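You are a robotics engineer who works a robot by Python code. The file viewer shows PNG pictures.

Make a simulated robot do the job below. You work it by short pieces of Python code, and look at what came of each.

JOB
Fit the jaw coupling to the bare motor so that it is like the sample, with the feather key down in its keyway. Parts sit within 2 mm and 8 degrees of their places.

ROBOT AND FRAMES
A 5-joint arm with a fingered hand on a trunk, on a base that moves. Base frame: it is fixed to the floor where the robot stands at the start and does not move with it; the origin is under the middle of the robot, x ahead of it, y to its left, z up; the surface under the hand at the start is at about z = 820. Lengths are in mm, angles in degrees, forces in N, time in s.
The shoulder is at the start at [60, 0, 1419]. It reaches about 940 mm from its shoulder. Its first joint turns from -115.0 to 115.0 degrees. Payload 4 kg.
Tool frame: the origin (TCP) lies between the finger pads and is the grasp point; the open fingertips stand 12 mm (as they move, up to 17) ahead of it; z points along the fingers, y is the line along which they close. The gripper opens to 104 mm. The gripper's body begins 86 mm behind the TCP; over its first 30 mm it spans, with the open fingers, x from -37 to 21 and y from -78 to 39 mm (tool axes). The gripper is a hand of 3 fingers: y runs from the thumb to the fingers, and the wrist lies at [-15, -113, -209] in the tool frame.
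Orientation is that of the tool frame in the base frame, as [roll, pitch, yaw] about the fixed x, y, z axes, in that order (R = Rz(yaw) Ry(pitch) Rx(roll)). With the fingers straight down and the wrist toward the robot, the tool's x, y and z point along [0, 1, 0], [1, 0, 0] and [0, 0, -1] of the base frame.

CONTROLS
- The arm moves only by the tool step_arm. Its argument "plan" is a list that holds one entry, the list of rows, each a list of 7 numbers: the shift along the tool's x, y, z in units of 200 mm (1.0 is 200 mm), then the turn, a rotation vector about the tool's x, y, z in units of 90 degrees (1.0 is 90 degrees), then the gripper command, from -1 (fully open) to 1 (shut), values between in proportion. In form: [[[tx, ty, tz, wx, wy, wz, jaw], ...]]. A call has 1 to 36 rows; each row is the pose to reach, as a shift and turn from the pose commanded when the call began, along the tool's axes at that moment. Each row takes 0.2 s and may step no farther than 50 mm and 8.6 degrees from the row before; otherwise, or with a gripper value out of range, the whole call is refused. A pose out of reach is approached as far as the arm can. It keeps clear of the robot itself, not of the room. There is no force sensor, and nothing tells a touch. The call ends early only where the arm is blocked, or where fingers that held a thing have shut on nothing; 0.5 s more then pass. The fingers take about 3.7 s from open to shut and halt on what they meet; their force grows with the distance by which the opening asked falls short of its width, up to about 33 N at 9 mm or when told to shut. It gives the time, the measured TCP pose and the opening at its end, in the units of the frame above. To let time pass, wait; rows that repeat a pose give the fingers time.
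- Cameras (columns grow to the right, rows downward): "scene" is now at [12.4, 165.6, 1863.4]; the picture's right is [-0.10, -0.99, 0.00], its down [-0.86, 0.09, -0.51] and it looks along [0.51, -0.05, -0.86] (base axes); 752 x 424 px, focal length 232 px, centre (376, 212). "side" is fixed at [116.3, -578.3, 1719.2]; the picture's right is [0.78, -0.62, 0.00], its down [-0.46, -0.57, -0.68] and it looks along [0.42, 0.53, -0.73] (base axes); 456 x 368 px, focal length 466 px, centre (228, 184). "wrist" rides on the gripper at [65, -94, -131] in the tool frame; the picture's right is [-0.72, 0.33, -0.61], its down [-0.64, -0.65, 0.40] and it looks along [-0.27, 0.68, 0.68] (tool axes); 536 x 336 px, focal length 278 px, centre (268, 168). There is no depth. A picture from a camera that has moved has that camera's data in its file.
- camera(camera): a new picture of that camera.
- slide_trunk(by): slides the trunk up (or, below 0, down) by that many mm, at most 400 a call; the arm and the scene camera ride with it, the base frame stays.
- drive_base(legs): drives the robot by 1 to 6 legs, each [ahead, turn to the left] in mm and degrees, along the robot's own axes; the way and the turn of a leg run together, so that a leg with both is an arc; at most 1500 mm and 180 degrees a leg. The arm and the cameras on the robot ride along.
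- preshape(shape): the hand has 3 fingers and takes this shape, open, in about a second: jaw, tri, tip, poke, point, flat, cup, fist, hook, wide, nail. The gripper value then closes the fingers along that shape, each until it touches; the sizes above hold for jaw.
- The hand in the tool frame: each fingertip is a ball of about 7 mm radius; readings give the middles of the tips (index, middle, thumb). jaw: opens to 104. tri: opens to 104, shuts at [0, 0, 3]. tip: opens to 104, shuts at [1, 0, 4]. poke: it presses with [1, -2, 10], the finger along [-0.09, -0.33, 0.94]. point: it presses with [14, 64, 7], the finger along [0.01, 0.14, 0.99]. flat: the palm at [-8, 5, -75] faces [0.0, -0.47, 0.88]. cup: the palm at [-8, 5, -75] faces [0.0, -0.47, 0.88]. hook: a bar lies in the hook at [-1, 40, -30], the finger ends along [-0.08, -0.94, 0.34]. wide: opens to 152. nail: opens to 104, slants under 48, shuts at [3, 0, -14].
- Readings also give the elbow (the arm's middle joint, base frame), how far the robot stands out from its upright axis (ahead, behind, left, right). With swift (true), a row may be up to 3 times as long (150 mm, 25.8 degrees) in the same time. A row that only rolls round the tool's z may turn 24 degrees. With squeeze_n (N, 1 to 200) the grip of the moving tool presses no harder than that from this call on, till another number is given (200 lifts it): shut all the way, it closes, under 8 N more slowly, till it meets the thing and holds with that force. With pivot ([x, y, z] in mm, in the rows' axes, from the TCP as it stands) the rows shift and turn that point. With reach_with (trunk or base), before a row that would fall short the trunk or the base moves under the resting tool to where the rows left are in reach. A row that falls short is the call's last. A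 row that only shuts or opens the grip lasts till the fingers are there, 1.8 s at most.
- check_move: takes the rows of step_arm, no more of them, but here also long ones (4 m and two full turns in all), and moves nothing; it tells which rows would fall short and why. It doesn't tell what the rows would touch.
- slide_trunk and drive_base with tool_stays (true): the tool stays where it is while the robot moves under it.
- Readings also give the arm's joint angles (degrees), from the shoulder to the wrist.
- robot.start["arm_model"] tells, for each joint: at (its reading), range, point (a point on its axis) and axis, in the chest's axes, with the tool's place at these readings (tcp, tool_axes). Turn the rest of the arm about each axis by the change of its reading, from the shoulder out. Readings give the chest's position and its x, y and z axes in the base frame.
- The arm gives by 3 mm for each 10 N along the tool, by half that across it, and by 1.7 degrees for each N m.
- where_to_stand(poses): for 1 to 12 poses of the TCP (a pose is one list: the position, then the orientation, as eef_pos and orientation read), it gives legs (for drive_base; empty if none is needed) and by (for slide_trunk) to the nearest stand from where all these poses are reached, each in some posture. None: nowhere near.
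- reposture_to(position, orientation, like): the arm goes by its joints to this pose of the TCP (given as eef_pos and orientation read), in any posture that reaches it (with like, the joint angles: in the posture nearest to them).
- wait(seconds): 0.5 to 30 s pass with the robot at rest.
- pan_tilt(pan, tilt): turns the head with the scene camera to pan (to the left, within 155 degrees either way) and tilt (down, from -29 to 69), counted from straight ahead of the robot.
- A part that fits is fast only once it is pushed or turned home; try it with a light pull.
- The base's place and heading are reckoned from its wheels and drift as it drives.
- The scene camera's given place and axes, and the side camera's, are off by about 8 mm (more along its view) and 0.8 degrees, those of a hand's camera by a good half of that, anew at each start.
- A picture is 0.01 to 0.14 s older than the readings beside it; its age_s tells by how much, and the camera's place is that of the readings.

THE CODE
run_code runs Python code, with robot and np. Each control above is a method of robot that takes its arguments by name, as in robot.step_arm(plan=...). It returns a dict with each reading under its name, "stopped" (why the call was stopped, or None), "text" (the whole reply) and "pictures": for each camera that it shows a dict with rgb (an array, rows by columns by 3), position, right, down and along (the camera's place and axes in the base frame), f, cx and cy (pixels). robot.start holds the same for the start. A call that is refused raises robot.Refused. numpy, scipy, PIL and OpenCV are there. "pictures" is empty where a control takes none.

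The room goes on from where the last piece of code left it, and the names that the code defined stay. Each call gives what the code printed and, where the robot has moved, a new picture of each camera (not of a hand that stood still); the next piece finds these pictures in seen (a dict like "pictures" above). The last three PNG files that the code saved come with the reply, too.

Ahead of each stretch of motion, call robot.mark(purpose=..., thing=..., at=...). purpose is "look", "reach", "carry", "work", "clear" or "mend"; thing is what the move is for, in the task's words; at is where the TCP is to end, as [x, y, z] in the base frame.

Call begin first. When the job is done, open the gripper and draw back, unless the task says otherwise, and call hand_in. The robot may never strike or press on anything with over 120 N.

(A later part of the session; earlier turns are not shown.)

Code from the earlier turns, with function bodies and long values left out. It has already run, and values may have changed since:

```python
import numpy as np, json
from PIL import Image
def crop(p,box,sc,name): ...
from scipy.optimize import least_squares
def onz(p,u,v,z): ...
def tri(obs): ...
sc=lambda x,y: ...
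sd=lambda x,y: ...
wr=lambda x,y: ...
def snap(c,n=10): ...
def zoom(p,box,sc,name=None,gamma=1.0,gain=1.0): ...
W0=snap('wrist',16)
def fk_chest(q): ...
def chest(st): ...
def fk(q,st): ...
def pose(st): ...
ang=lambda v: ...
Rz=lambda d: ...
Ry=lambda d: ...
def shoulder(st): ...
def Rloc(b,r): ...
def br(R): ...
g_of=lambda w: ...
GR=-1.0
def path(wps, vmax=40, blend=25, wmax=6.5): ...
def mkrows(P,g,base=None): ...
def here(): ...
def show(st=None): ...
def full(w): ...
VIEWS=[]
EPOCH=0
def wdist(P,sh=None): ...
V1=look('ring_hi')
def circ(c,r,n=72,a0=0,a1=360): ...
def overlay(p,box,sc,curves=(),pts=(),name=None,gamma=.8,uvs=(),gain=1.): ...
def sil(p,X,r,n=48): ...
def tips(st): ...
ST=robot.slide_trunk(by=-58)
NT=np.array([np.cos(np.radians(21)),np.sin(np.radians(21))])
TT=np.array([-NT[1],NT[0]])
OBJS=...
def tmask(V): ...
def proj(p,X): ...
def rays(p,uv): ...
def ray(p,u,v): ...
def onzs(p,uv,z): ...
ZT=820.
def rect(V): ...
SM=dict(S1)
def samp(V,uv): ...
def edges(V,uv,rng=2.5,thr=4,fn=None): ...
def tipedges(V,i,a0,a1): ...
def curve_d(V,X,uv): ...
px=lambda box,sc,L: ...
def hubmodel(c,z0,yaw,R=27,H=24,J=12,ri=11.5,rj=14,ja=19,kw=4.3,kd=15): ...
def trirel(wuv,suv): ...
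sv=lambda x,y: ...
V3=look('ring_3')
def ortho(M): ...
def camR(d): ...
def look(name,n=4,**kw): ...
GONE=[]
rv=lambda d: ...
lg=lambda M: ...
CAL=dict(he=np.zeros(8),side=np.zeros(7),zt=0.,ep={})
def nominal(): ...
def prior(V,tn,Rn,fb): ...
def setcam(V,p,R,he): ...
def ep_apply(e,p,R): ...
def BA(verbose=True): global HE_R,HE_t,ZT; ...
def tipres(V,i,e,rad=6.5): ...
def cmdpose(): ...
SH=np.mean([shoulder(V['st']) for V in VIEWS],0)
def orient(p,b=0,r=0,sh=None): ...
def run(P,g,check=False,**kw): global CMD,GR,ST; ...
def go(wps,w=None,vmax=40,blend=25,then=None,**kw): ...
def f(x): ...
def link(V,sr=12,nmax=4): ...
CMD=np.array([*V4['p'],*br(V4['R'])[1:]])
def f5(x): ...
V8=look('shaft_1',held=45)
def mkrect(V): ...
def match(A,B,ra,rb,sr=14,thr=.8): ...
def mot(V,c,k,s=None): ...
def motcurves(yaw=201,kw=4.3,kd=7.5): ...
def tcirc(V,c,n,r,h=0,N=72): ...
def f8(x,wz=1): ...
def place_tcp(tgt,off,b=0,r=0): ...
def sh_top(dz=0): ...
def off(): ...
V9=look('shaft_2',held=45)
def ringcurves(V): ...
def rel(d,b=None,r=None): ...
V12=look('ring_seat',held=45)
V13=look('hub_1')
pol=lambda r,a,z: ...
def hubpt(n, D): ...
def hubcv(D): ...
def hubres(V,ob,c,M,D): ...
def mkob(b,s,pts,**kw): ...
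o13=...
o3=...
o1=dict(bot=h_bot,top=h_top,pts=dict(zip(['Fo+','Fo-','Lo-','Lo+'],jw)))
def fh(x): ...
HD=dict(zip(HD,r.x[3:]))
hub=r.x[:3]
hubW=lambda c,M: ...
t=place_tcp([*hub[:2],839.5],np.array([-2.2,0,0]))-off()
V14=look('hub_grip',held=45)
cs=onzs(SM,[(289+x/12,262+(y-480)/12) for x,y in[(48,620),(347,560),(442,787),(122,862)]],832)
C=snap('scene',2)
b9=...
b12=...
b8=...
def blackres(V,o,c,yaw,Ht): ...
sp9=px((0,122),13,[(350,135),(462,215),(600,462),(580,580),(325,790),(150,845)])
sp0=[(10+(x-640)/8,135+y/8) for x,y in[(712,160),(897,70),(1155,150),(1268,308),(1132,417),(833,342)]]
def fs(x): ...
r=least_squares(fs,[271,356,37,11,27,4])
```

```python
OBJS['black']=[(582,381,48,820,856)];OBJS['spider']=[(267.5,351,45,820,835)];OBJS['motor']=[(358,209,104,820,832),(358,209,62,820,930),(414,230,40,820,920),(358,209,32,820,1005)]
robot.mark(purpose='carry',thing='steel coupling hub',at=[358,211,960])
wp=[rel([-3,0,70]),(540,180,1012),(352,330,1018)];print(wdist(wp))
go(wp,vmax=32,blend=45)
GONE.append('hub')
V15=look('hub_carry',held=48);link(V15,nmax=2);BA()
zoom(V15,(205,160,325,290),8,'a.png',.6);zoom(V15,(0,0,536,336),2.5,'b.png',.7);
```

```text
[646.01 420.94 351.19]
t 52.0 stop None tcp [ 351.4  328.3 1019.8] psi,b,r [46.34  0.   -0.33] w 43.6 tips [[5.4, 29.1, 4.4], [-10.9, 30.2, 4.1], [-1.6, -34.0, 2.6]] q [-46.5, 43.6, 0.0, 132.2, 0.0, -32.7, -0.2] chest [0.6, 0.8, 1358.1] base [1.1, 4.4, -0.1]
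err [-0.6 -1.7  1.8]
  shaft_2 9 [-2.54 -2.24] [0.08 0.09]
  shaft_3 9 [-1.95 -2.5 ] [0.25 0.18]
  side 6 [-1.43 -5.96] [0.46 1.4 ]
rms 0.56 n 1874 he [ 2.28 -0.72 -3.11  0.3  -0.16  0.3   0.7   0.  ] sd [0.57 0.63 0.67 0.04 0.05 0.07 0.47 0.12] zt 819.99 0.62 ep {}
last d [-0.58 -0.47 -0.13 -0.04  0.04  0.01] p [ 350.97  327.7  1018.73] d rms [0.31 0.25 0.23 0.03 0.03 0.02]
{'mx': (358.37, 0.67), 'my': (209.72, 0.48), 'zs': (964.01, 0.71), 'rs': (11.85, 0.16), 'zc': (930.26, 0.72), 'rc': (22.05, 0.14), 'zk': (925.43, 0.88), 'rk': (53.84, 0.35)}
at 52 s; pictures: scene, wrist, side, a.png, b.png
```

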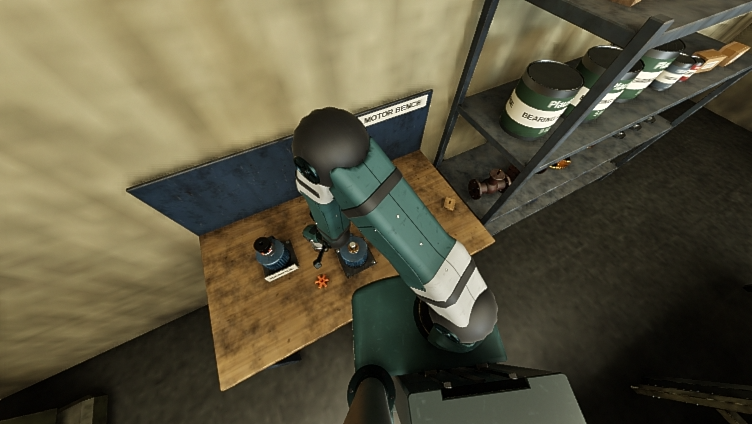

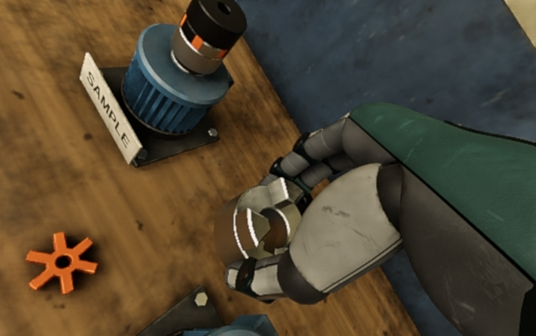

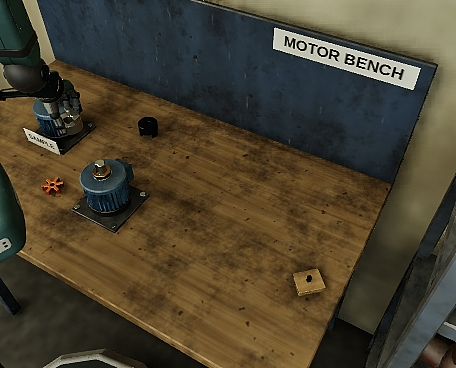

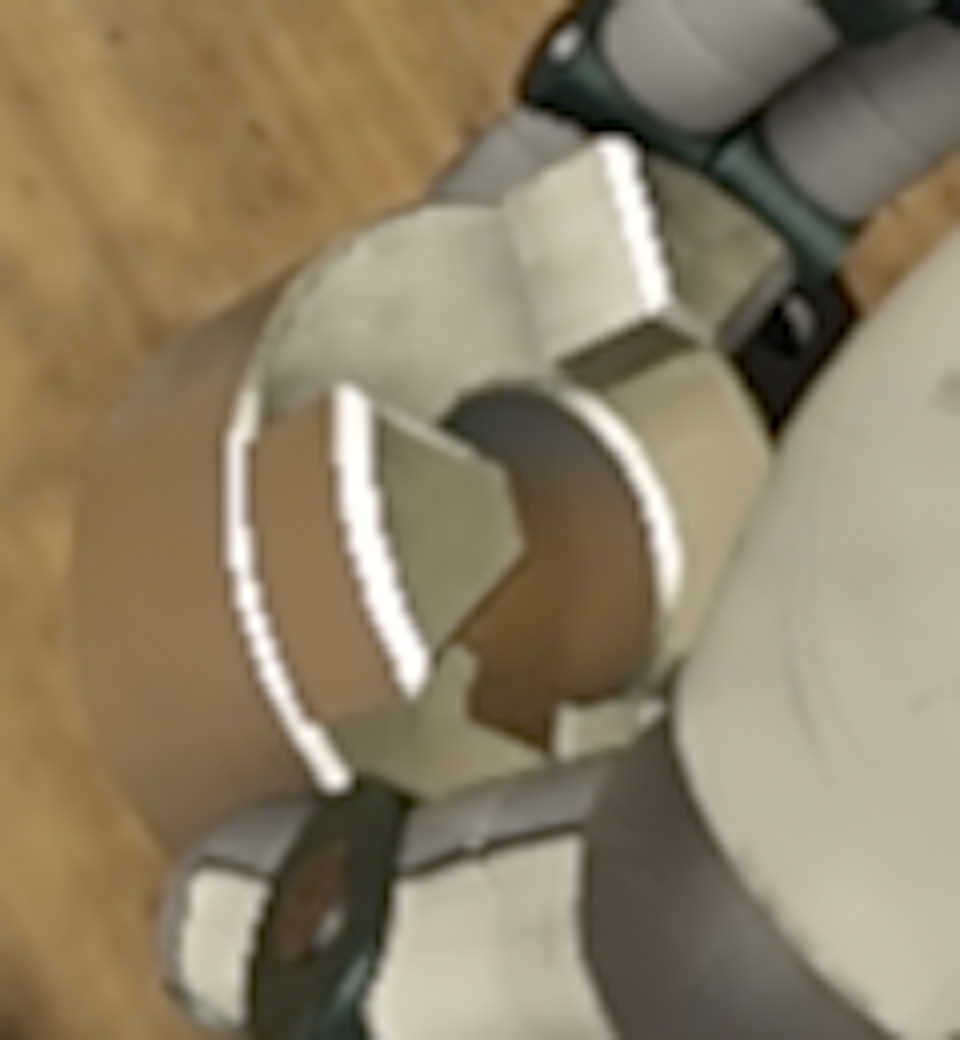

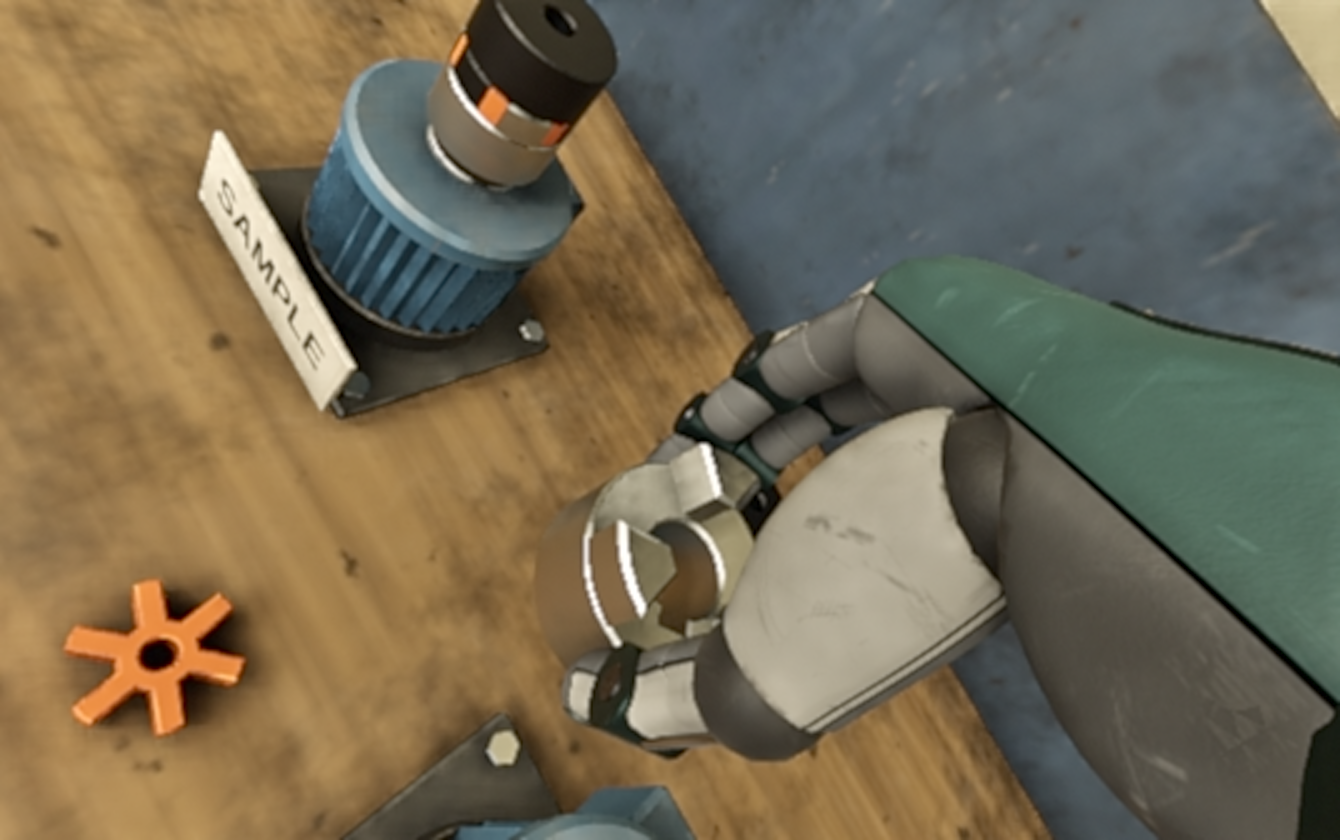

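```python
o15=mkob((205,160),8,{'Fo+':(607,137),'Fo-':(793,255),'Fi+':(655,308),'Fi-':(718,345),'Lo-':(337,383),'Lo+':(414,692),'Li-':(505,470),'Li+':(528,553),'Ko-':(466,715),'Ko+':(553,757),'Ki-':(476,655),'Ki+':(562,705),'Fo+b':(497,205)},
 top=[(420,203),(330,248),(265,335),(225,480),(240,630),(285,735),(755,420)],bot=[(72,580),(90,710),(150,830),(100,430)],in_=[(500,385),(450,410),(615,697)])
o14=mkob((210,160),8,{'Fo+':(565,128),'Fo-':(750,250),'Fi+':(610,298),'Fi-':(673,336),'Lo-':(293,372),'Lo+':(362,685),'Li-':(458,457),'Li+':(481,547),'Ko-':(417,705),'Ko+':(505,747),'Ki-':(427,648),'Ki+':(512,695),'Fo+b':(452,196)},
 top=[(380,195),(285,240),(220,330),(182,520),(205,660),(250,745),(712,415)],bot=[(24,570),(45,710),(100,810),(55,420)],in_=[(460,383),(405,405),(565,688)])
def fit_inhand(V,o,c0,M0,sz=.4,st=3.):
    def fn(x):
        c=V['p']+V['R']@x[:3];M=V['R']@rv(x[3:])@M0
        return np.r_[hubres(V,o,c,M,HD)/.5,(x[2]-c0[2])/sz,x[3:5]/st]
    r=least_squares(fn,[*c0,0,0,0]);print(r.x,r.fun.std());return r.x[:3],rv(r.x[3:])@M0
c0=V14['R'].T@(np.array([*hub[:2],ZT])-V14['p']);M0=V14['R'].T@Rz(hub[2]);print(c0)
fit_inhand(V14,o14,c0,M0);fit_inhand(V15,o15,c0,M0)
fit_inhand(V14,o14,c0,M0,.1,.05);hubC,hubM=fit_inhand(V15,o15,c0,M0,.2,.3)
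rel_yaw=ang(Rloc(0,0)@hubM[:,0])%360;print('keyway minus bearing',rel_yaw,'-> bearing',201-rel_yaw)
def psi_of(p,sh): return br(orient(p,0,0,np.array(sh)))[0]
def drive_sim(b,legs):
    x,y,h=b
    for s,t in legs:
        ch=s*np.sinc(np.radians(t)/2/np.pi);x+=ch*np.cos(np.radians(h+t/2));y+=ch*np.sin(np.radians(h+t/2));h+=t
    return np.array([x,y,h])
sh_of=lambda b:np.array([b[0]+60*np.cos(np.radians(b[2])),b[1]+60*np.sin(np.radians(b[2])),SH[2]])
mot_p=sh_top();key_p=np.array([581,-267,850])
def fn(x):
    b1=drive_sim([.7,1,0],[[0,x[0]],[x[1],x[2]]]);b2=drive_sim(b1,[[x[3],0]])
    return [psi_of(mot_p+[-.4,2.4,0],sh_of(b1))-(201-rel_yaw),psi_of(mot_p-11.5*np.r_[NT,0],sh_of(b2))-21,psi_of(key_p,sh_of(b2))+26,b1[2]+67]
r=least_squares(fn,[-45,-218,-24,100]);print(r.x,r.fun);b1=drive_sim([.7,1,0],[[0,r.x[0]],r.x[1:3]]);print(b1,sh_of(b1));legs1=[[0,float(r.x[0])],[float(r.x[1]),float(r.x[2])]]
```

```text
[-3.52 -1.59 18.93]
[-3.78 -1.1  18.83 -0.58 -0.18  0.1 ] 0.8388442253925822
[-4.61 -1.58 18.71 -0.19 -0.48 -0.16] 0.8958591081839892
[-3.71 -1.36 18.91 -0.02 -0.01  0.15] 0.9002450986951801
[-4.53 -1.53 18.85 -0.13 -0.22 -0.19] 0.9158672627792525
keyway minus bearing 192.40596965863068 -> bearing 8.594030341369319
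[ -41.88 -224.39  -25.12  103.95] [0. 0. 0. 0.]
[-128.75  182.08  -67.  ] [-105.31  126.85 1388.95]
at 52 s; pictures: none, as the robot has not moved
```

```python
def drive(legs):
    global ST,CMD,SH,EPOCH
    c0,C0_=chest(ST);p,R=cmdpose();old=shoulder(ST)
    ST=robot.drive_base(legs=legs);show()
    c1,C1_=chest(ST);M=Rz(ang(C1_[:,0])-ang(C0_[:,0]));SHn=shoulder(ST)
    CMD[:3]=M@(p-old)+SHn;SH=SHn;EPOCH+=1;print('cmd',CMD,'err',pose(ST)[0]-CMD[:3])
robot.mark(purpose='carry',thing='steel coupling hub',at=[358,211,960])
drive(legs1);print(ST['text'])
V16=look('after_d1',held=48);zoom(V16,(0,0,536,336),2.5,'b.png',.7);link(V16,sr=30,nmax=3)
```

```text
t 56.2 stop None tcp [ 310.6  -13.4 1018.9] psi,b,r [-19.9  -0.1   0. ] w 43.8 tips [[5.4, 29.1, 4.4], [-10.9, 30.2, 4.1], [-1.6, -34.0, 2.6]] q [-46.6, 43.6, 0.0, 132.1, 0.0, -32.7, -0.1] chest [-130.1, 177.7, 1359.5] base [-128.4, 177.0, -66.4]
cmd [ 311.57  -14.09 1019.38    0.      0.  ] err [-0.97  0.69 -0.48]
time_s: 56.2
eef_pos: [310.6, -13.4, 1018.9]
orientation: [-179.9, 0.0, 70.1]
gripper_width: 43.8
shape: jaw
fingertips: [[5.4, 29.1, 4.4], [-10.9, 30.2, 4.1], [-1.6, -34.0, 2.6]]
joint angles: [-46.6, 43.6, 0.0, 132.1, 0.0, -32.7, -0.1]
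elbow: [138.1, 32.5, 1577.5]
trunk travel left (down, up): [-872.0, 118.0]
robot x, y, heading: [-128.4, 177.0, -66.4]
stands out: [410.0, 286.0, 378.0, 326.0]
chest position: [-130.1, 177.7, 1359.5]
chest axes: [[0.3971, -0.9178, -0.0006], [0.9178, 0.3971, -0.0004], [0.0006, -0.0003, 1.0]]
head pan, tilt: [-6.0, 59.3]
  ring_hi 17 [-4.9  10.59] [0.4  0.27]
  ring_lo 17 [-5.82 10.55] [0.68 0.41]
  ring_3 13 [-5.99 10.61] [0.66 0.41]
  side 118 [-3.39  9.45] [1.08 1.08]
at 56 s; pictures: scene, wrist, side, b.png
```

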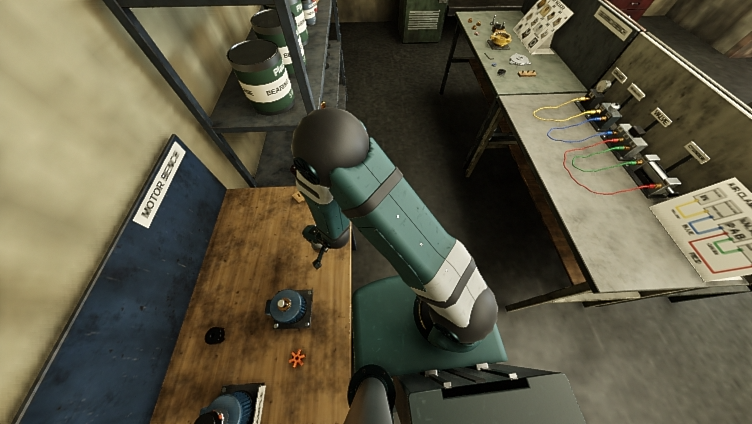

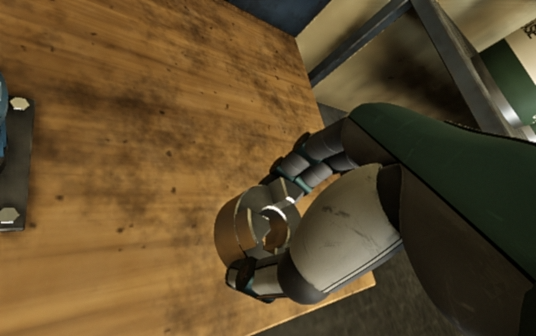

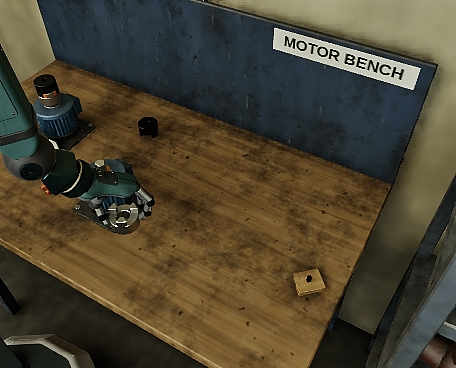

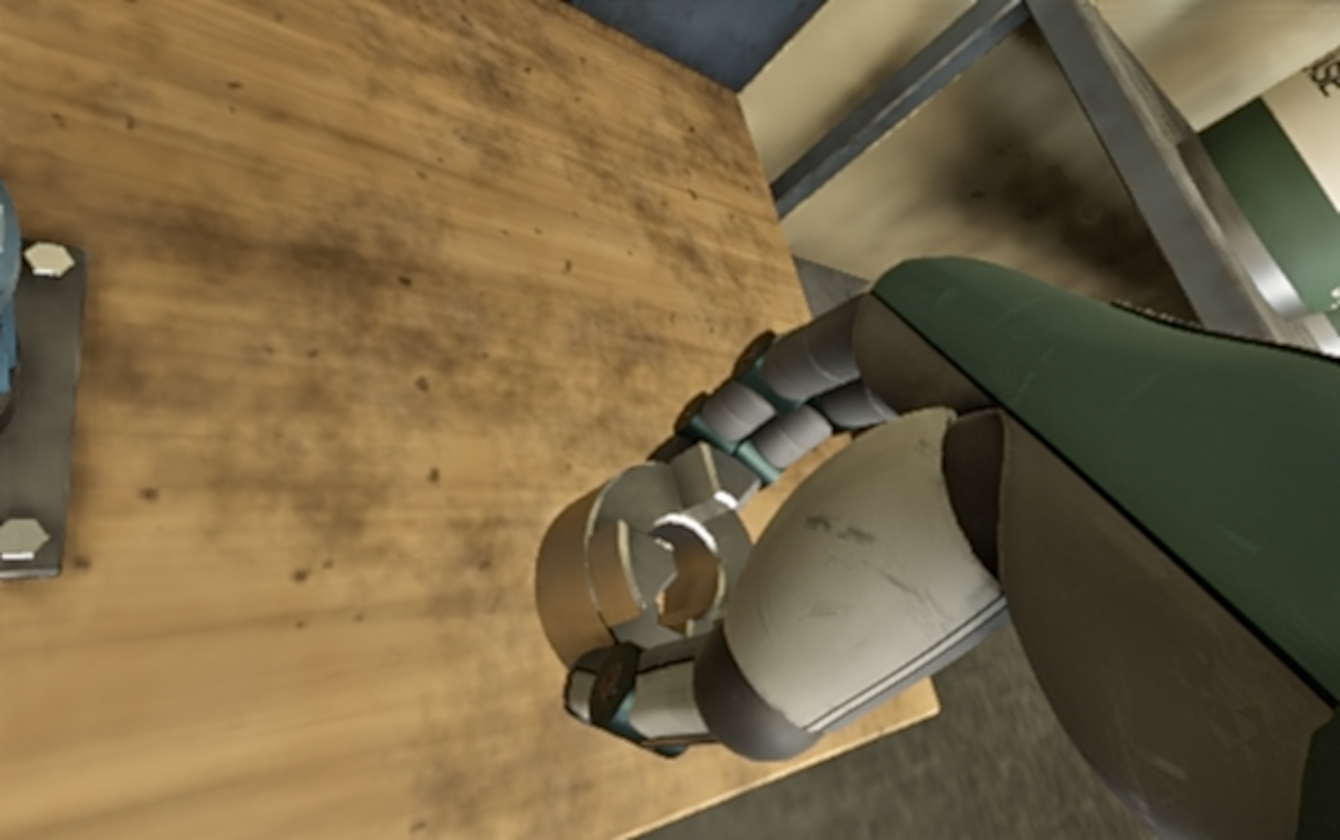

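```python
BA()
def to_map(p): return ep_apply(CAL['ep'].get(EPOCH,np.zeros(3)),np.array(p,float),np.eye(3))[0]
def to_odo(p):
    e=CAL['ep'].get(EPOCH,np.zeros(3));c=np.array([364,211,0.]);return Rz(-e[2])@(np.array(p,float)-c-[e[0],e[1],0])+c
dth=lambda:CAL['ep'][EPOCH][2]
t=place_tcp(to_odo(sh_top(5)),hubC);print(t,'bearing',br(orient(t))[0]+dth(),'keyway',br(orient(t))[0]+dth()+rel_yaw,'shoulder',to_map(SH))
C=seen['scene']
for n,q,z in[('corner',(596,293),820),('corner2',(499,95),820),('foot',(508,308),0),('foot2',(465,177),0)]:
    X=onz(C,*q,z);print(n,X,X[:2]@NT,X[:2]@TT)
def inhand(V,c,M): return V['p']+V['R']@c,V['R']@M
overlay(V16,(205,160,325,290),8,hubW(*inhand(V16,hubC,hubM)),name='a.png',gamma=.7);
```

```text
rms 0.57 n 2204 he [ 1.94 -0.29 -3.01  0.33 -0.15  0.27  0.3  -0.01] sd [0.53 0.57 0.66 0.03 0.04 0.06 0.37 0.09] zt 819.94 0.62 ep {1: array([-4.04,  8.62,  0.75])}
last d [-0.    0.01 -0.36  0.01  0.01  0.  ] p [ 309.6    -5.47 1018.55] d rms [0.32 0.23 0.24 0.03 0.03 0.02]
{'mx': (358.63, 0.66), 'my': (209.71, 0.46), 'zs': (964.09, 0.71), 'rs': (11.86, 0.16), 'zc': (930.3, 0.72), 'rc': (22.06, 0.14), 'zk': (925.46, 0.88), 'rk': (53.85, 0.35)}
[363.41 205.81 987.94] bearing 8.987221971177135 keyway 201.3931916298078 shoulder [-109.3   125.02 1359.46]
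corner [-771.34 -228.28  820.  ] -801.916709552359 63.30547320287278
corner2 [ -337.65 -1499.63   820.  ] -852.6441851874646 -1279.0244796059042
foot [-809.99 -304.32    0.  ] -865.2502320667976 6.167845718905987
foot2 [ -375.27 -1441.12     0.  ] -866.7991405329859 -1210.9139070251242
at 56 s; pictures: a.png
```

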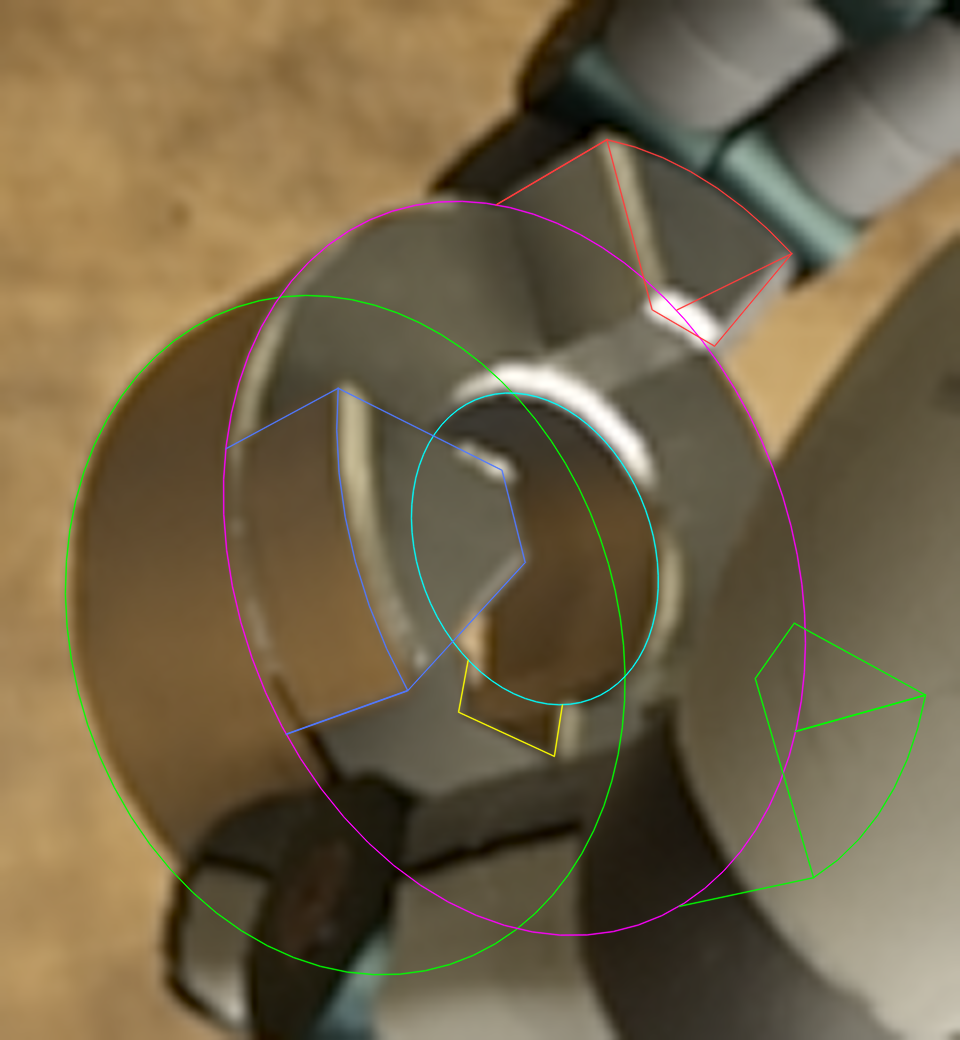

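```python
def off(): return to_odo(VIEWS[-1]['p'])-CMD[:3]
def refit_hub(V=V15,o=o15):
    r=least_squares(lambda x:np.concatenate([hubres(W,ob,np.array([x[0],x[1],ZT]),Rz(x[2]),HD) for W,ob in[(V13,o13),(V3,o3),(V1,o1)]]),hub)
    c0=V14['R'].T@(np.array([*r.x[:2],ZT])-V14['p']);M0=V14['R'].T@Rz(r.x[2]);return fit_inhand(V,o,c0,M0,.2,.3)
hubC,hubM=refit_hub();print(off())
t=place_tcp(to_odo(sh_top(5)),hubC)
go([(t[0]-1,t[1]-8,1012),t],vmax=30,blend=18)
V17=look('hub_over',held=48);link(V17,nmax=3);BA();hubC,hubM=refit_hub()
def hubrep(V):
    c,M=inhand(V,hubC,hubM);print('hub bottom - shaft top',c-sh_top(),'keyway',ang(M[:,0])%360,'tilt',M[:2,2]*57.3)
    overlay(V,(160,160,320,310),7,motcurves()+hubW(c,M),name='a.png',gamma=.7)
hubrep(V17)
```

```text
[-4.69 -1.26 18.9  -0.11 -0.21 -0.19] 0.9134811442510399
[-0.87  0.68 -0.83]
t 58.6 stop None tcp [360.8 207.6 987.2] psi,b,r [8.5 0.1 0. ] w 43.8 tips [[6.7, 28.1, 3.9], [-10.9, 30.2, 4.1], [0.6, -33.6, 3.1]] q [-75.1, 50.7, 0.0, 123.4, 0.0, -31.2, 0.1] chest [-130.4, 178.2, 1359.5] base [-128.4, 177.0, -66.4]
err [-2.32  1.67 -0.79]
  shaft_1 53 [-5.86  6.97] [0.5  0.52]
  shaft_3 39 [-6.47  8.71] [0.65 0.57]
  shaft_2 39 [-7.08  8.93] [0.57 0.6 ]
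  side 33 [-5.22  7.61] [0.6  0.45]
rms 0.57 n 2532 he [ 1.95 -0.48 -3.07  0.33 -0.15  0.24  0.16 -0.01] sd [0.51 0.56 0.65 0.03 0.03 0.06 0.31 0.08] zt 820.04 0.61 ep {1: array([-3.69,  8.  ,  0.71])}
last d [ 0.12 -0.3  -0.01 -0.05 -0.03 -0.02] p [356.87 215.5  986.86] d rms [0.32 0.24 0.23 0.03 0.03 0.03]
{'mx': (358.36, 0.63), 'my': (209.65, 0.44), 'zs': (964.17, 0.71), 'rs': (11.85, 0.16), 'zc': (930.37, 0.72), 'rc': (22.06, 0.14), 'zk': (925.55, 0.87), 'rk': (53.84, 0.34)}
[-4.59 -1.47 18.84 -0.11 -0.2  -0.19] 0.9130317775402951
hub bottom - shaft top [-2.18  1.08  3.85] keyway 201.58229732781507 tilt [-0.24  0.24]
at 59 s; pictures: scene, wrist, side, a.png
```

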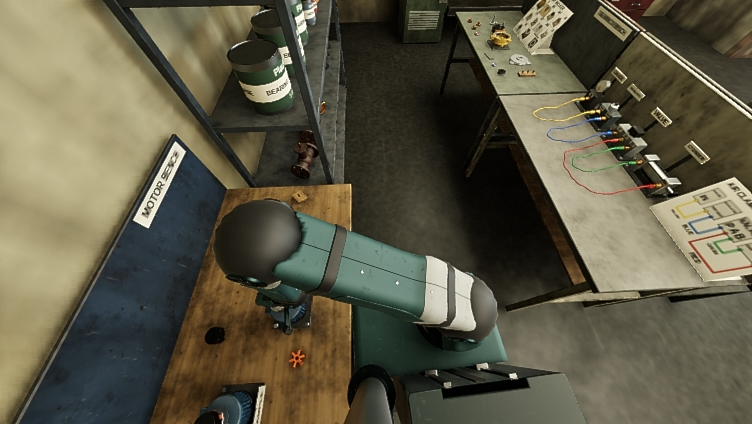

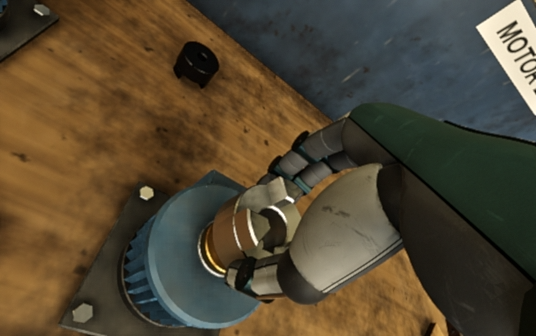

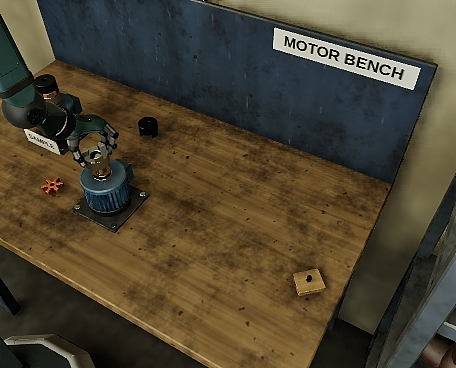

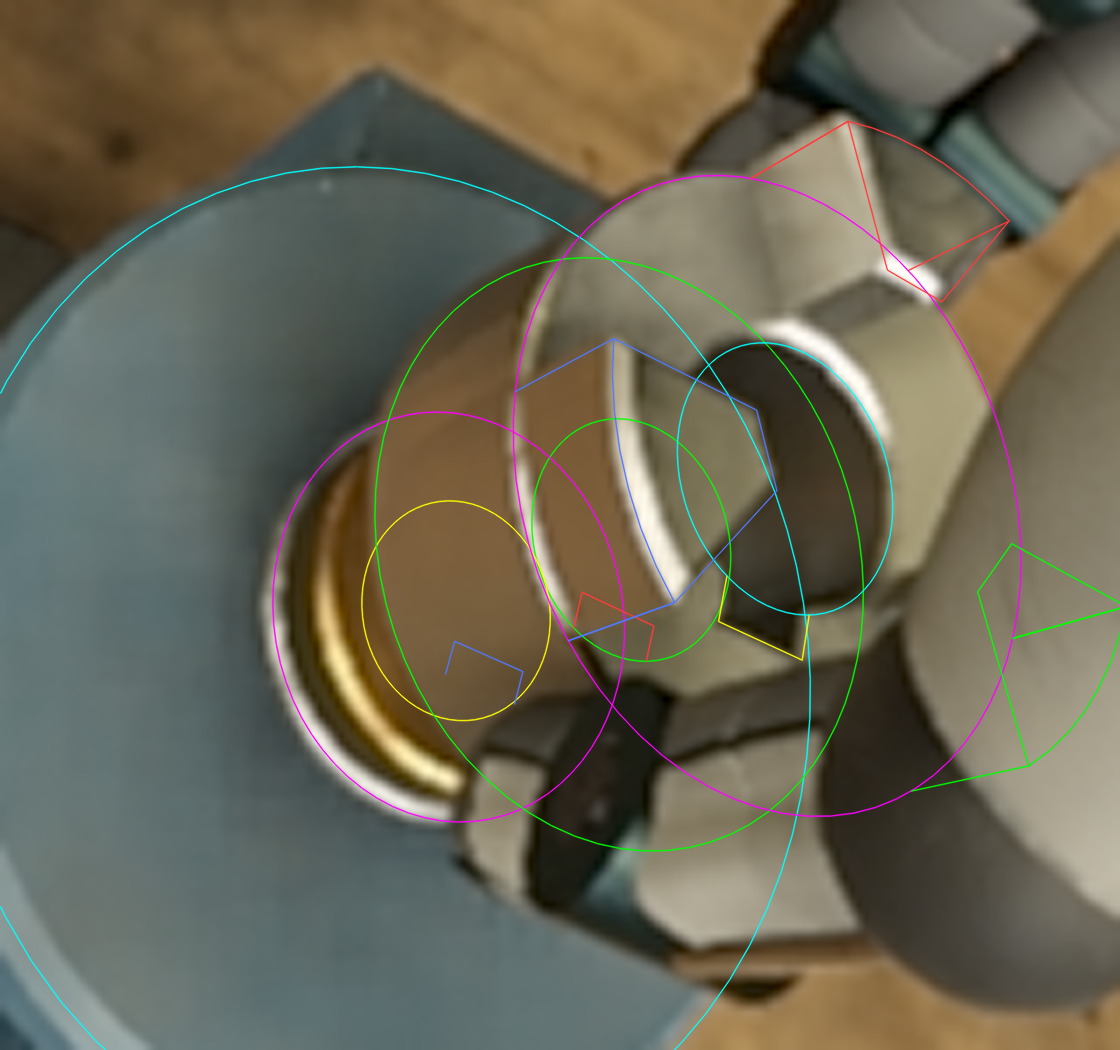

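```python
def shift_ob(o,d): 
    n={k:v+d for k,v in o.items() if k!='pts'};n['pts']={k:v+d for k,v in o['pts'].items()};return n
o17=shift_ob(o15,np.array([-.4,-.5]));hubC,hubM=refit_hub(V17,o17)
e=inhand(V17,hubC,hubM)[0]-sh_top();print(e)
go([rel([-e[0],-e[1],1.5-e[2]])],vmax=5)
V18=look('hub_over2',held=48);link(V18,nmax=2);BA();hubC,hubM=refit_hub(V17,o17);hubrep(V18)
```

```text
[-4.2  -1.36 18.84 -0.11 -0.17 -0.27] 0.9112278378148267
[-2.14  1.49  3.85]
t 59.6 stop None tcp [362.7 205.6 984.9] psi,b,r [8.5 0.1 0. ] w 43.3 tips [[6.0, 29.2, 4.1], [-11.7, 30.4, 4.9], [2.2, -33.5, 2.7]] q [-74.9, 51.3, 0.0, 122.7, 0.0, -31.1, -0.1] chest [-130.3, 178.2, 1359.5] base [-128.4, 177.0, -66.4]
err [-2.55  1.15 -0.74]
  hub_over 94 [0.16 2.61] [0.21 0.17]
  shaft_1 50 [-5.59  9.64] [0.38 0.54]
  side 34 [-5.32 10.23] [0.53 0.4 ]
rms 0.56 n 2888 he [ 1.85 -0.43 -3.    0.33 -0.15  0.27  0.22  0.01] sd [0.49 0.55 0.64 0.03 0.03 0.05 0.29 0.08] zt 820.02 0.61 ep {1: array([-3.38,  8.38,  0.71])}
last d [ 0.32  0.5  -0.04  0.03 -0.02 -0.01] p [359.67 214.55 984.37] d rms [0.31 0.29 0.23 0.03 0.03 0.03]
{'mx': (358.5, 0.62), 'my': (209.53, 0.43), 'zs': (964.09, 0.7), 'rs': (11.86, 0.16), 'zc': (930.32, 0.72), 'rc': (22.05, 0.14), 'zk': (925.49, 0.87), 'rk': (53.84, 0.34)}
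[-4.34 -1.35 18.89 -0.11 -0.18 -0.27] 0.9104844044379148
hub bottom - shaft top [0.56 0.53 1.38] keyway 201.59613946420106 tilt [-0.25  0.23]
at 60 s; pictures: scene, wrist, side, a.png
```

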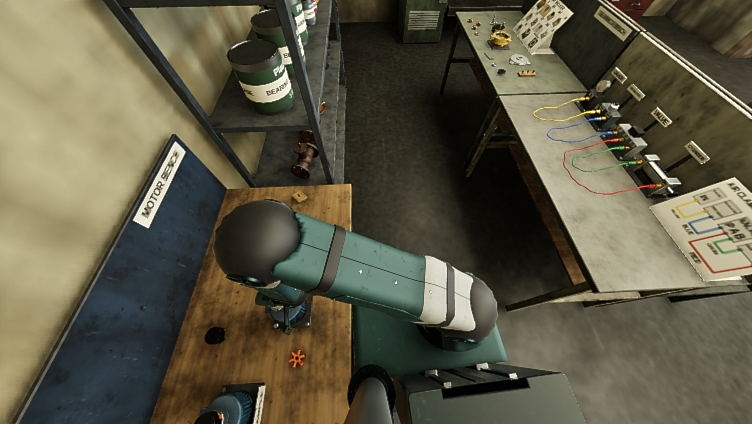

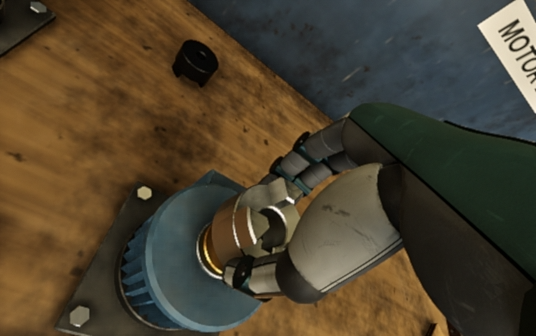

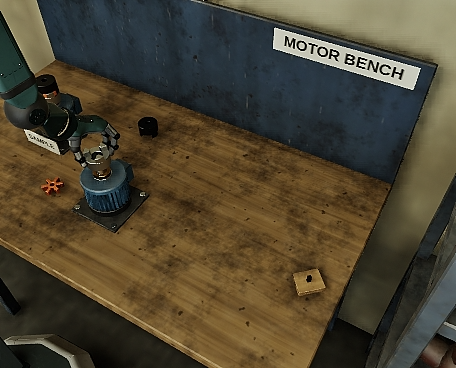

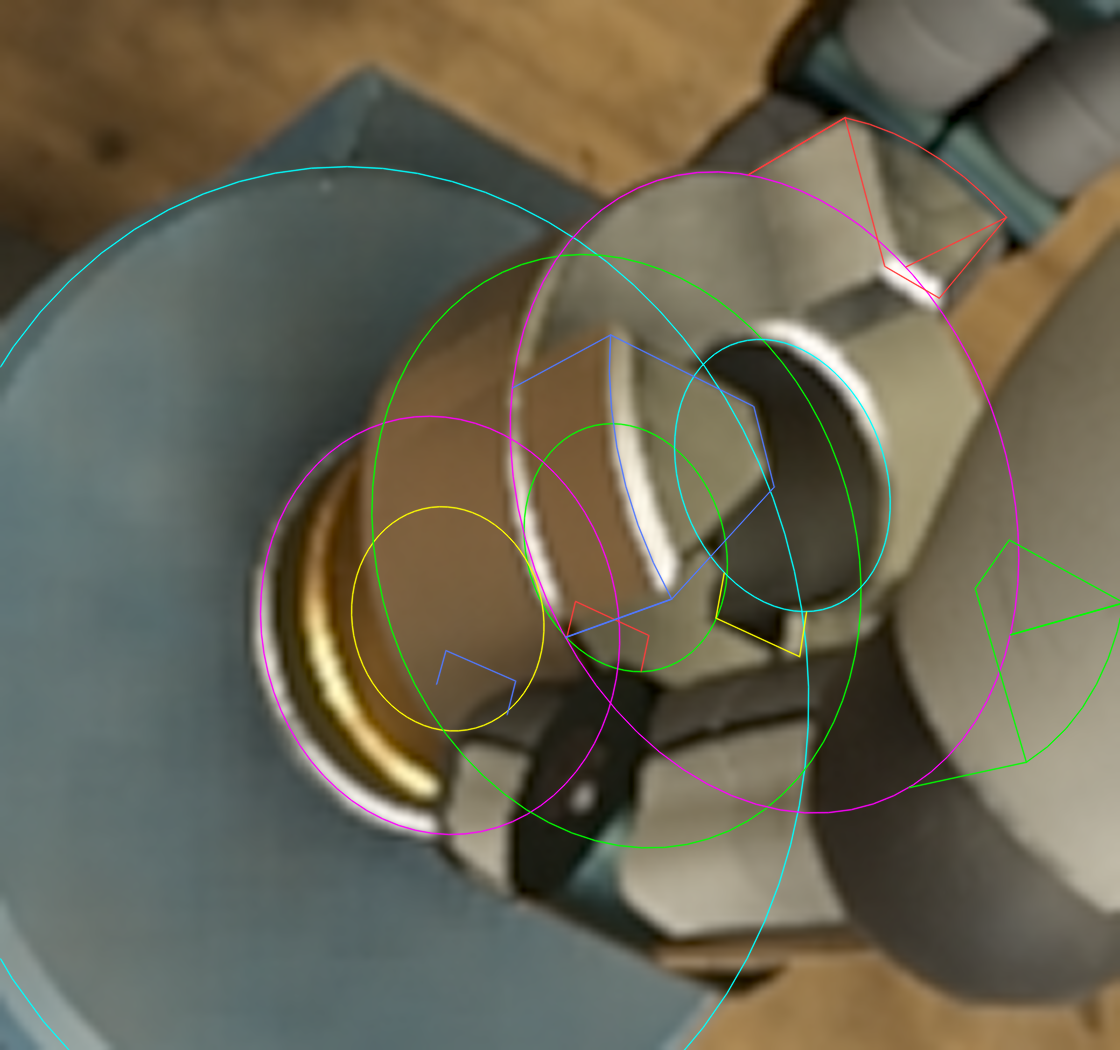

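```python
o18=mkob((160,160),7,{'Fo+':(852,122),'Fo-':(1010,232),'Fi+':(886,266),'Fi-':(938,303),'Lo-':(612,324),'Lo+':(664,593),'Li-':(752,405),'Li+':(770,477),'Ko-':(708,613),'Ko+':(783,655),'Ki+':(792,608)},
 top=[(700,172),(615,205),(555,275),(510,440),(522,550),(978,400)],bot=[(362,500),(380,610),(425,700),(385,375)])
hubC,hubM=refit_hub(V18,o18);hubrep(V18);zoom(V18,(205,160,325,290),8,'b.png',.7)
W=snap('wrist',2);print(np.abs(W['f32']-V18['f32']).mean(),np.abs(W['f32']-V18['f32'])[250:300,220:280].mean())
```

```text
[-3.72 -1.62 19.11 -0.02  0.59  1.81] 1.110923304564329
hub bottom - shaft top [0.2  1.09 1.16] keyway 199.51496342930304 tilt [-0.04 -0.52]
2.1498497 2.0038888
at 60 s; pictures: a.png, b.png
```

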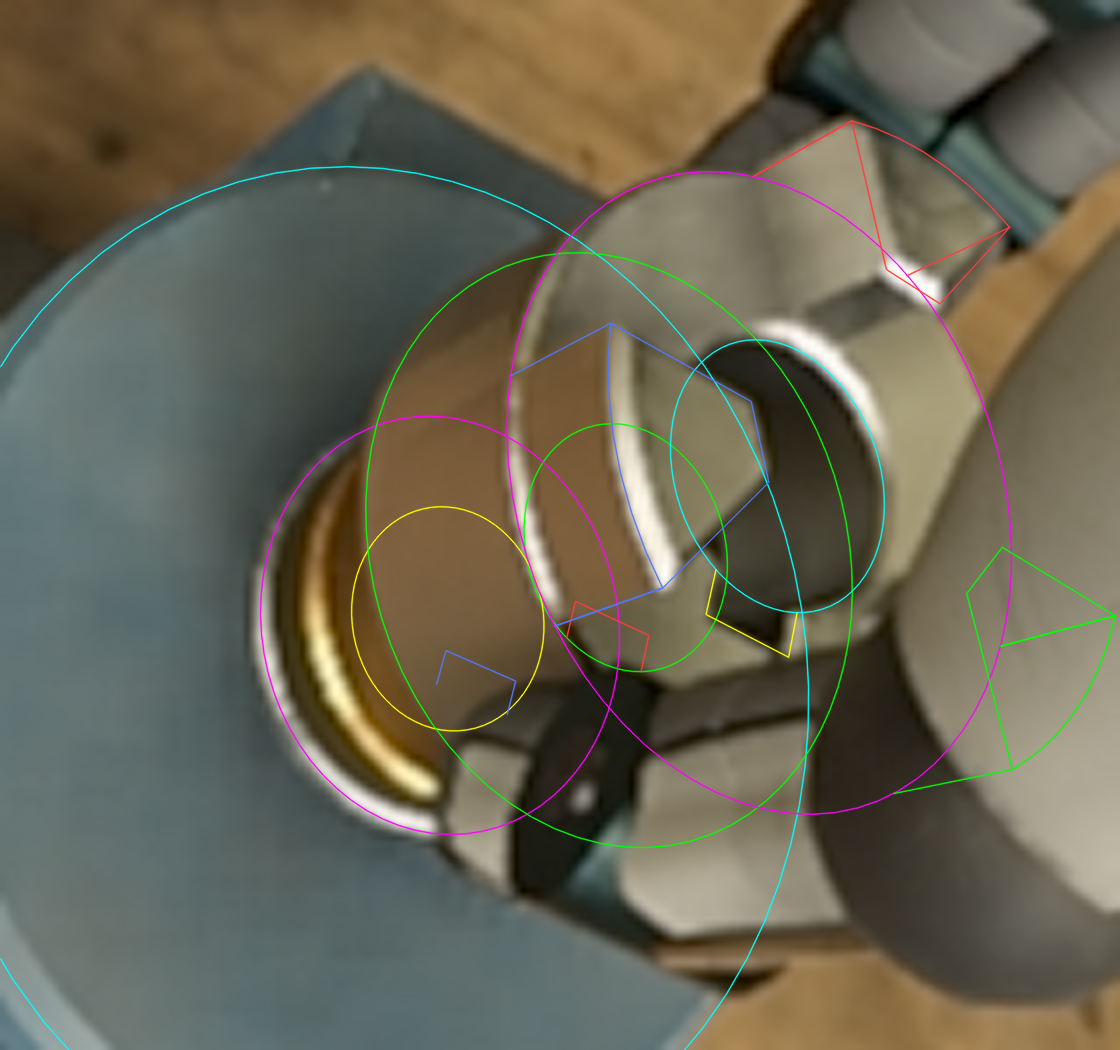

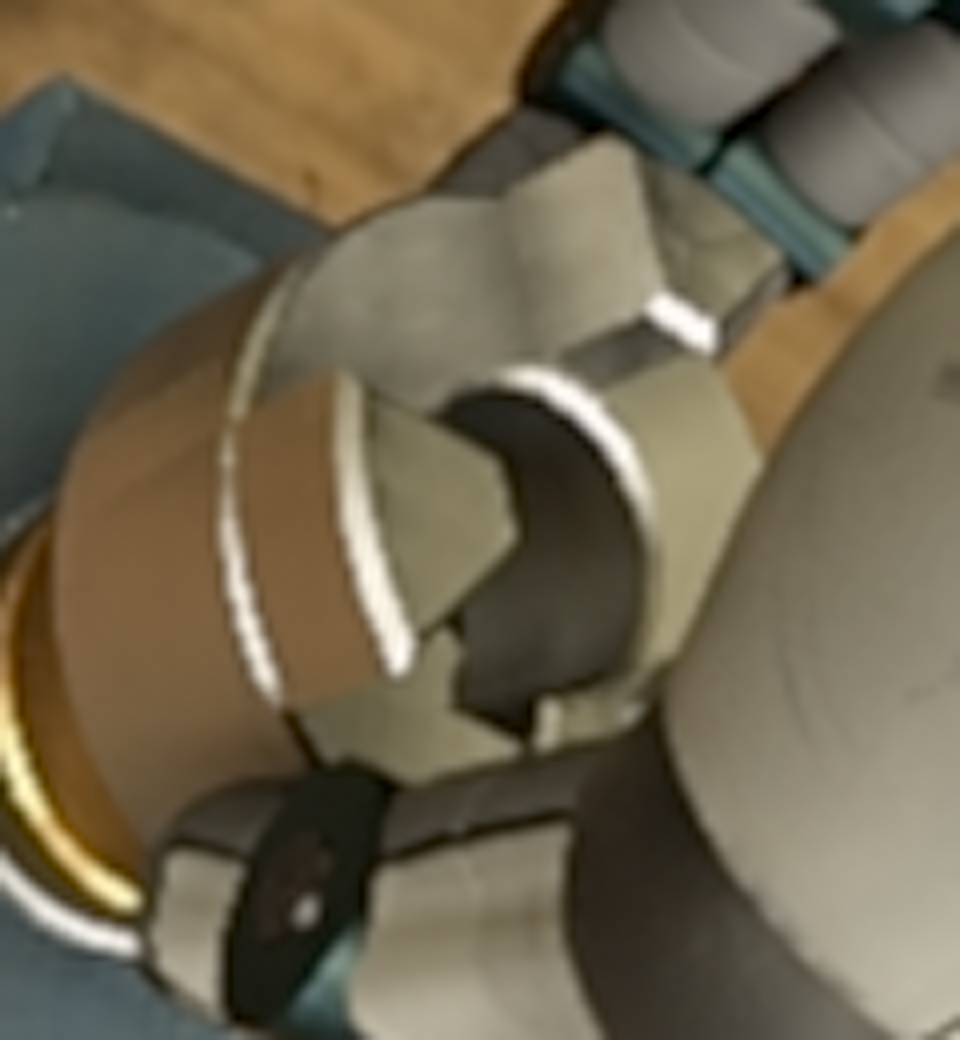

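```python
run([rel([-.2,-.7,0]),rel([-.2,-1.,-.8]),rel([-.2,-1.,-2.2]),rel([-.2,-1.,-4]),rel([-.2,-1.,-6])],GR)
V19=look('hub_in1',held=48);link(V19,nmax=1);BA();hubrep(V19)
```

```text
t 60.7 stop None tcp [363.7 204.9 978.9] psi,b,r [ 8.27  0.   -0.16] w 43.2 tips [[6.0, 29.2, 4.1], [-11.7, 30.4, 4.9], [-0.2, -34.3, 2.8]] q [-74.7, 52.2, 0.0, 122.1, 0.0, -31.4, -0.2] chest [-129.8, 178.1, 1358.3] base [-128.4, 177.0, -66.4]
err [-1.35  1.45 -0.74]
  hub_over2 94 [-1.51 -0.77] [0.18 0.17]
  side 35 [-6.89  9.48] [0.67 0.43]
rms 0.56 n 3146 he [ 1.99 -0.56 -3.04  0.32 -0.15  0.26  0.28  0.02] sd [0.49 0.55 0.64 0.03 0.03 0.05 0.29 0.08] zt 820.03 0.61 ep {1: array([-3.6 ,  8.37,  0.71])}
last d [-0.49  0.05  0.38 -0.   -0.    0.  ] p [359.97 212.79 979.14] d rms [0.33 0.29 0.24 0.03 0.03 0.02]
{'mx': (358.38, 0.62), 'my': (209.6, 0.43), 'zs': (964.09, 0.7), 'rs': (11.85, 0.16), 'zc': (930.32, 0.72), 'rc': (22.05, 0.14), 'zk': (925.49, 0.87), 'rk': (53.83, 0.34)}
hub bottom - shaft top [ 0.59 -0.76 -4.05] keyway 199.44447905303684 tilt [ 0.01 -0.44]
at 61 s; pictures: scene, wrist, side, a.png
```

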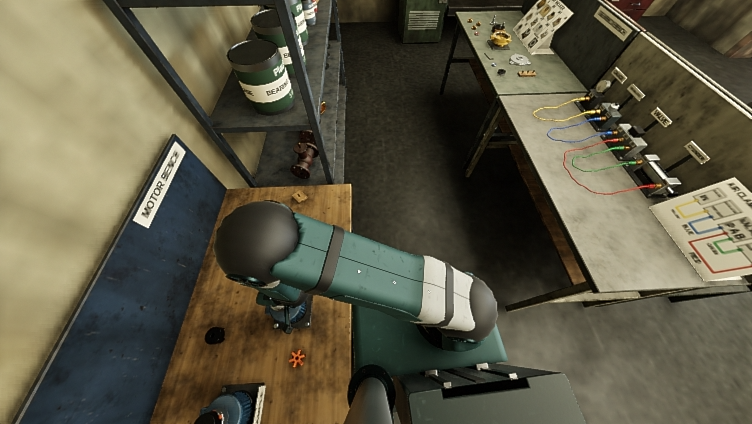

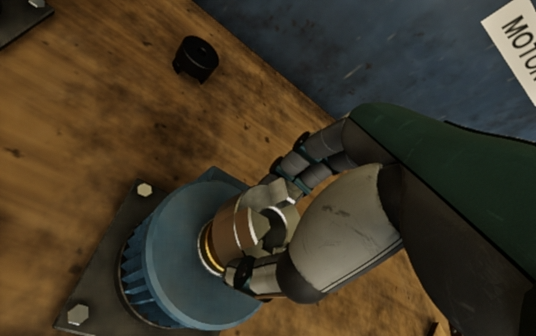

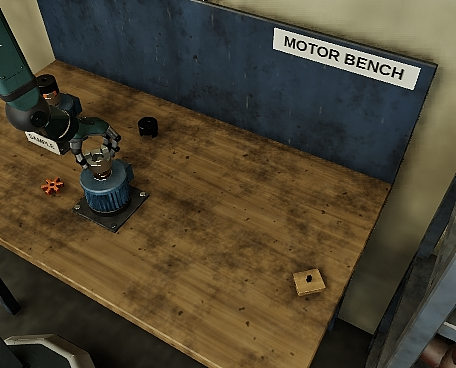

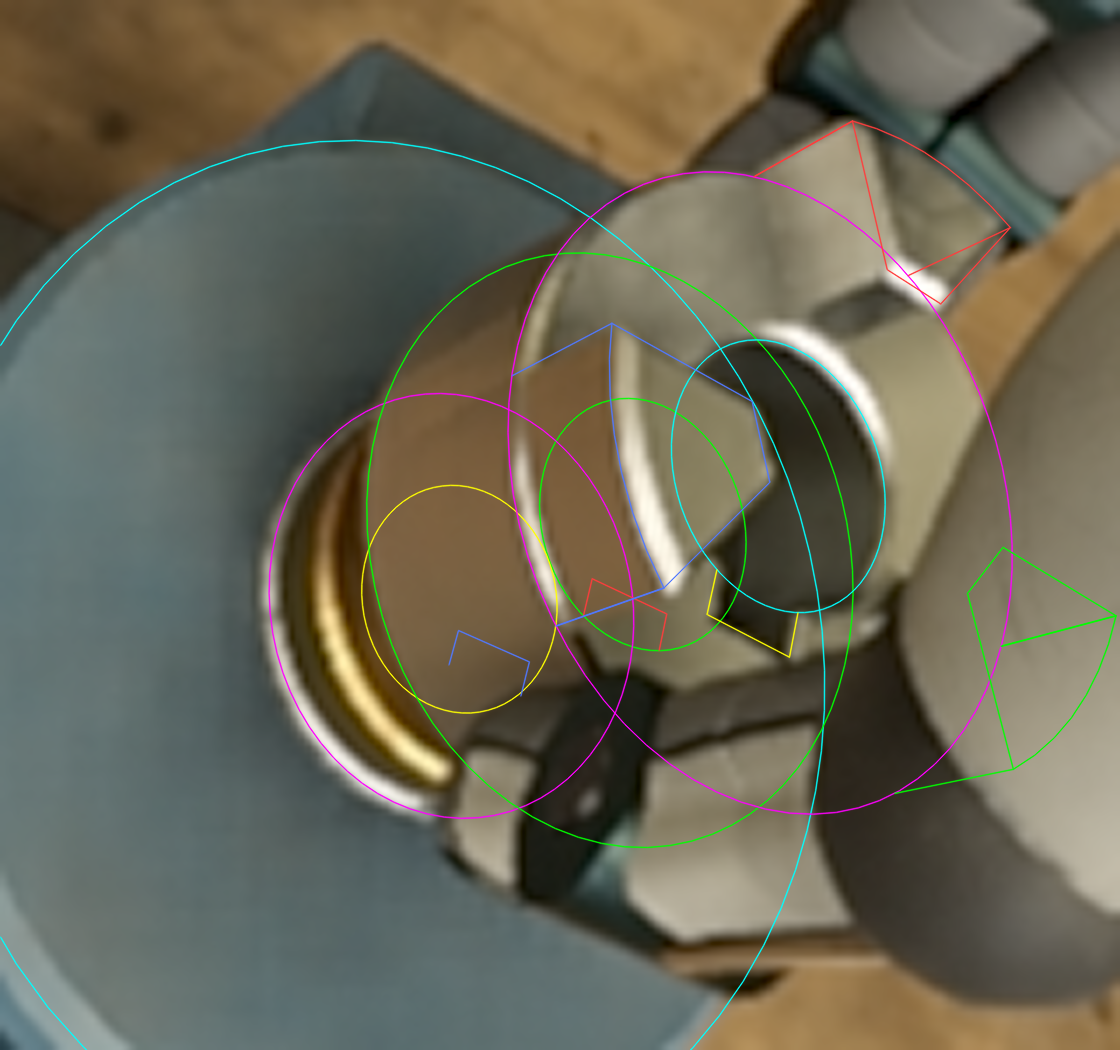

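```python
go([rel([-.3,.5,-3]),rel([-.4,.6,-21])],vmax=5,blend=3)
V20=look('hub_seat',held=48);link(V20,nmax=1);BA();hubrep(V20);zoom(V20,(225,170,310,270),11,'b.png',.7);
```

```text
t 62.2 stop None tcp [363.8 205.  959.7] psi,b,r [ 8.27  0.2  -0.16] w 43.3 tips [[6.0, 29.2, 4.1], [-11.7, 30.4, 4.9], [-0.2, -34.3, 2.8]] q [-74.8, 55.7, 0.0, 120.5, 0.0, -33.4, -0.2] chest [-130.1, 178.2, 1358.4] base [-128.4, 177.0, -66.4]
err [-0.85  0.95  1.06]
  hub_in1 90 [ 0.6  -0.32] [0.21 0.13]
  side 31 [-6.47  9.25] [0.74 0.47]
rms 0.55 n 3388 he [ 2.04 -0.57 -3.07  0.32 -0.15  0.26  0.33  0.03] sd [0.49 0.54 0.64 0.03 0.03 0.05 0.28 0.08] zt 820.06 0.61 ep {1: array([-3.68,  8.42,  0.71])}
last d [-0.21  0.15 -0.18  0.01  0.04 -0.01] p [359.47 213.72 959.1 ] d rms [0.32 0.28 0.24 0.03 0.03 0.02]
{'mx': (358.37, 0.61), 'my': (209.64, 0.43), 'zs': (964.11, 0.7), 'rs': (11.85, 0.16), 'zc': (930.34, 0.72), 'rc': (22.05, 0.14), 'zk': (925.51, 0.87), 'rk': (53.84, 0.34)}
hub bottom - shaft top [  0.14   0.13 -24.12] keyway 199.4702746292183 tilt [-0.08 -0.47]
at 62 s; pictures: scene, wrist, side, a.png, b.png
```

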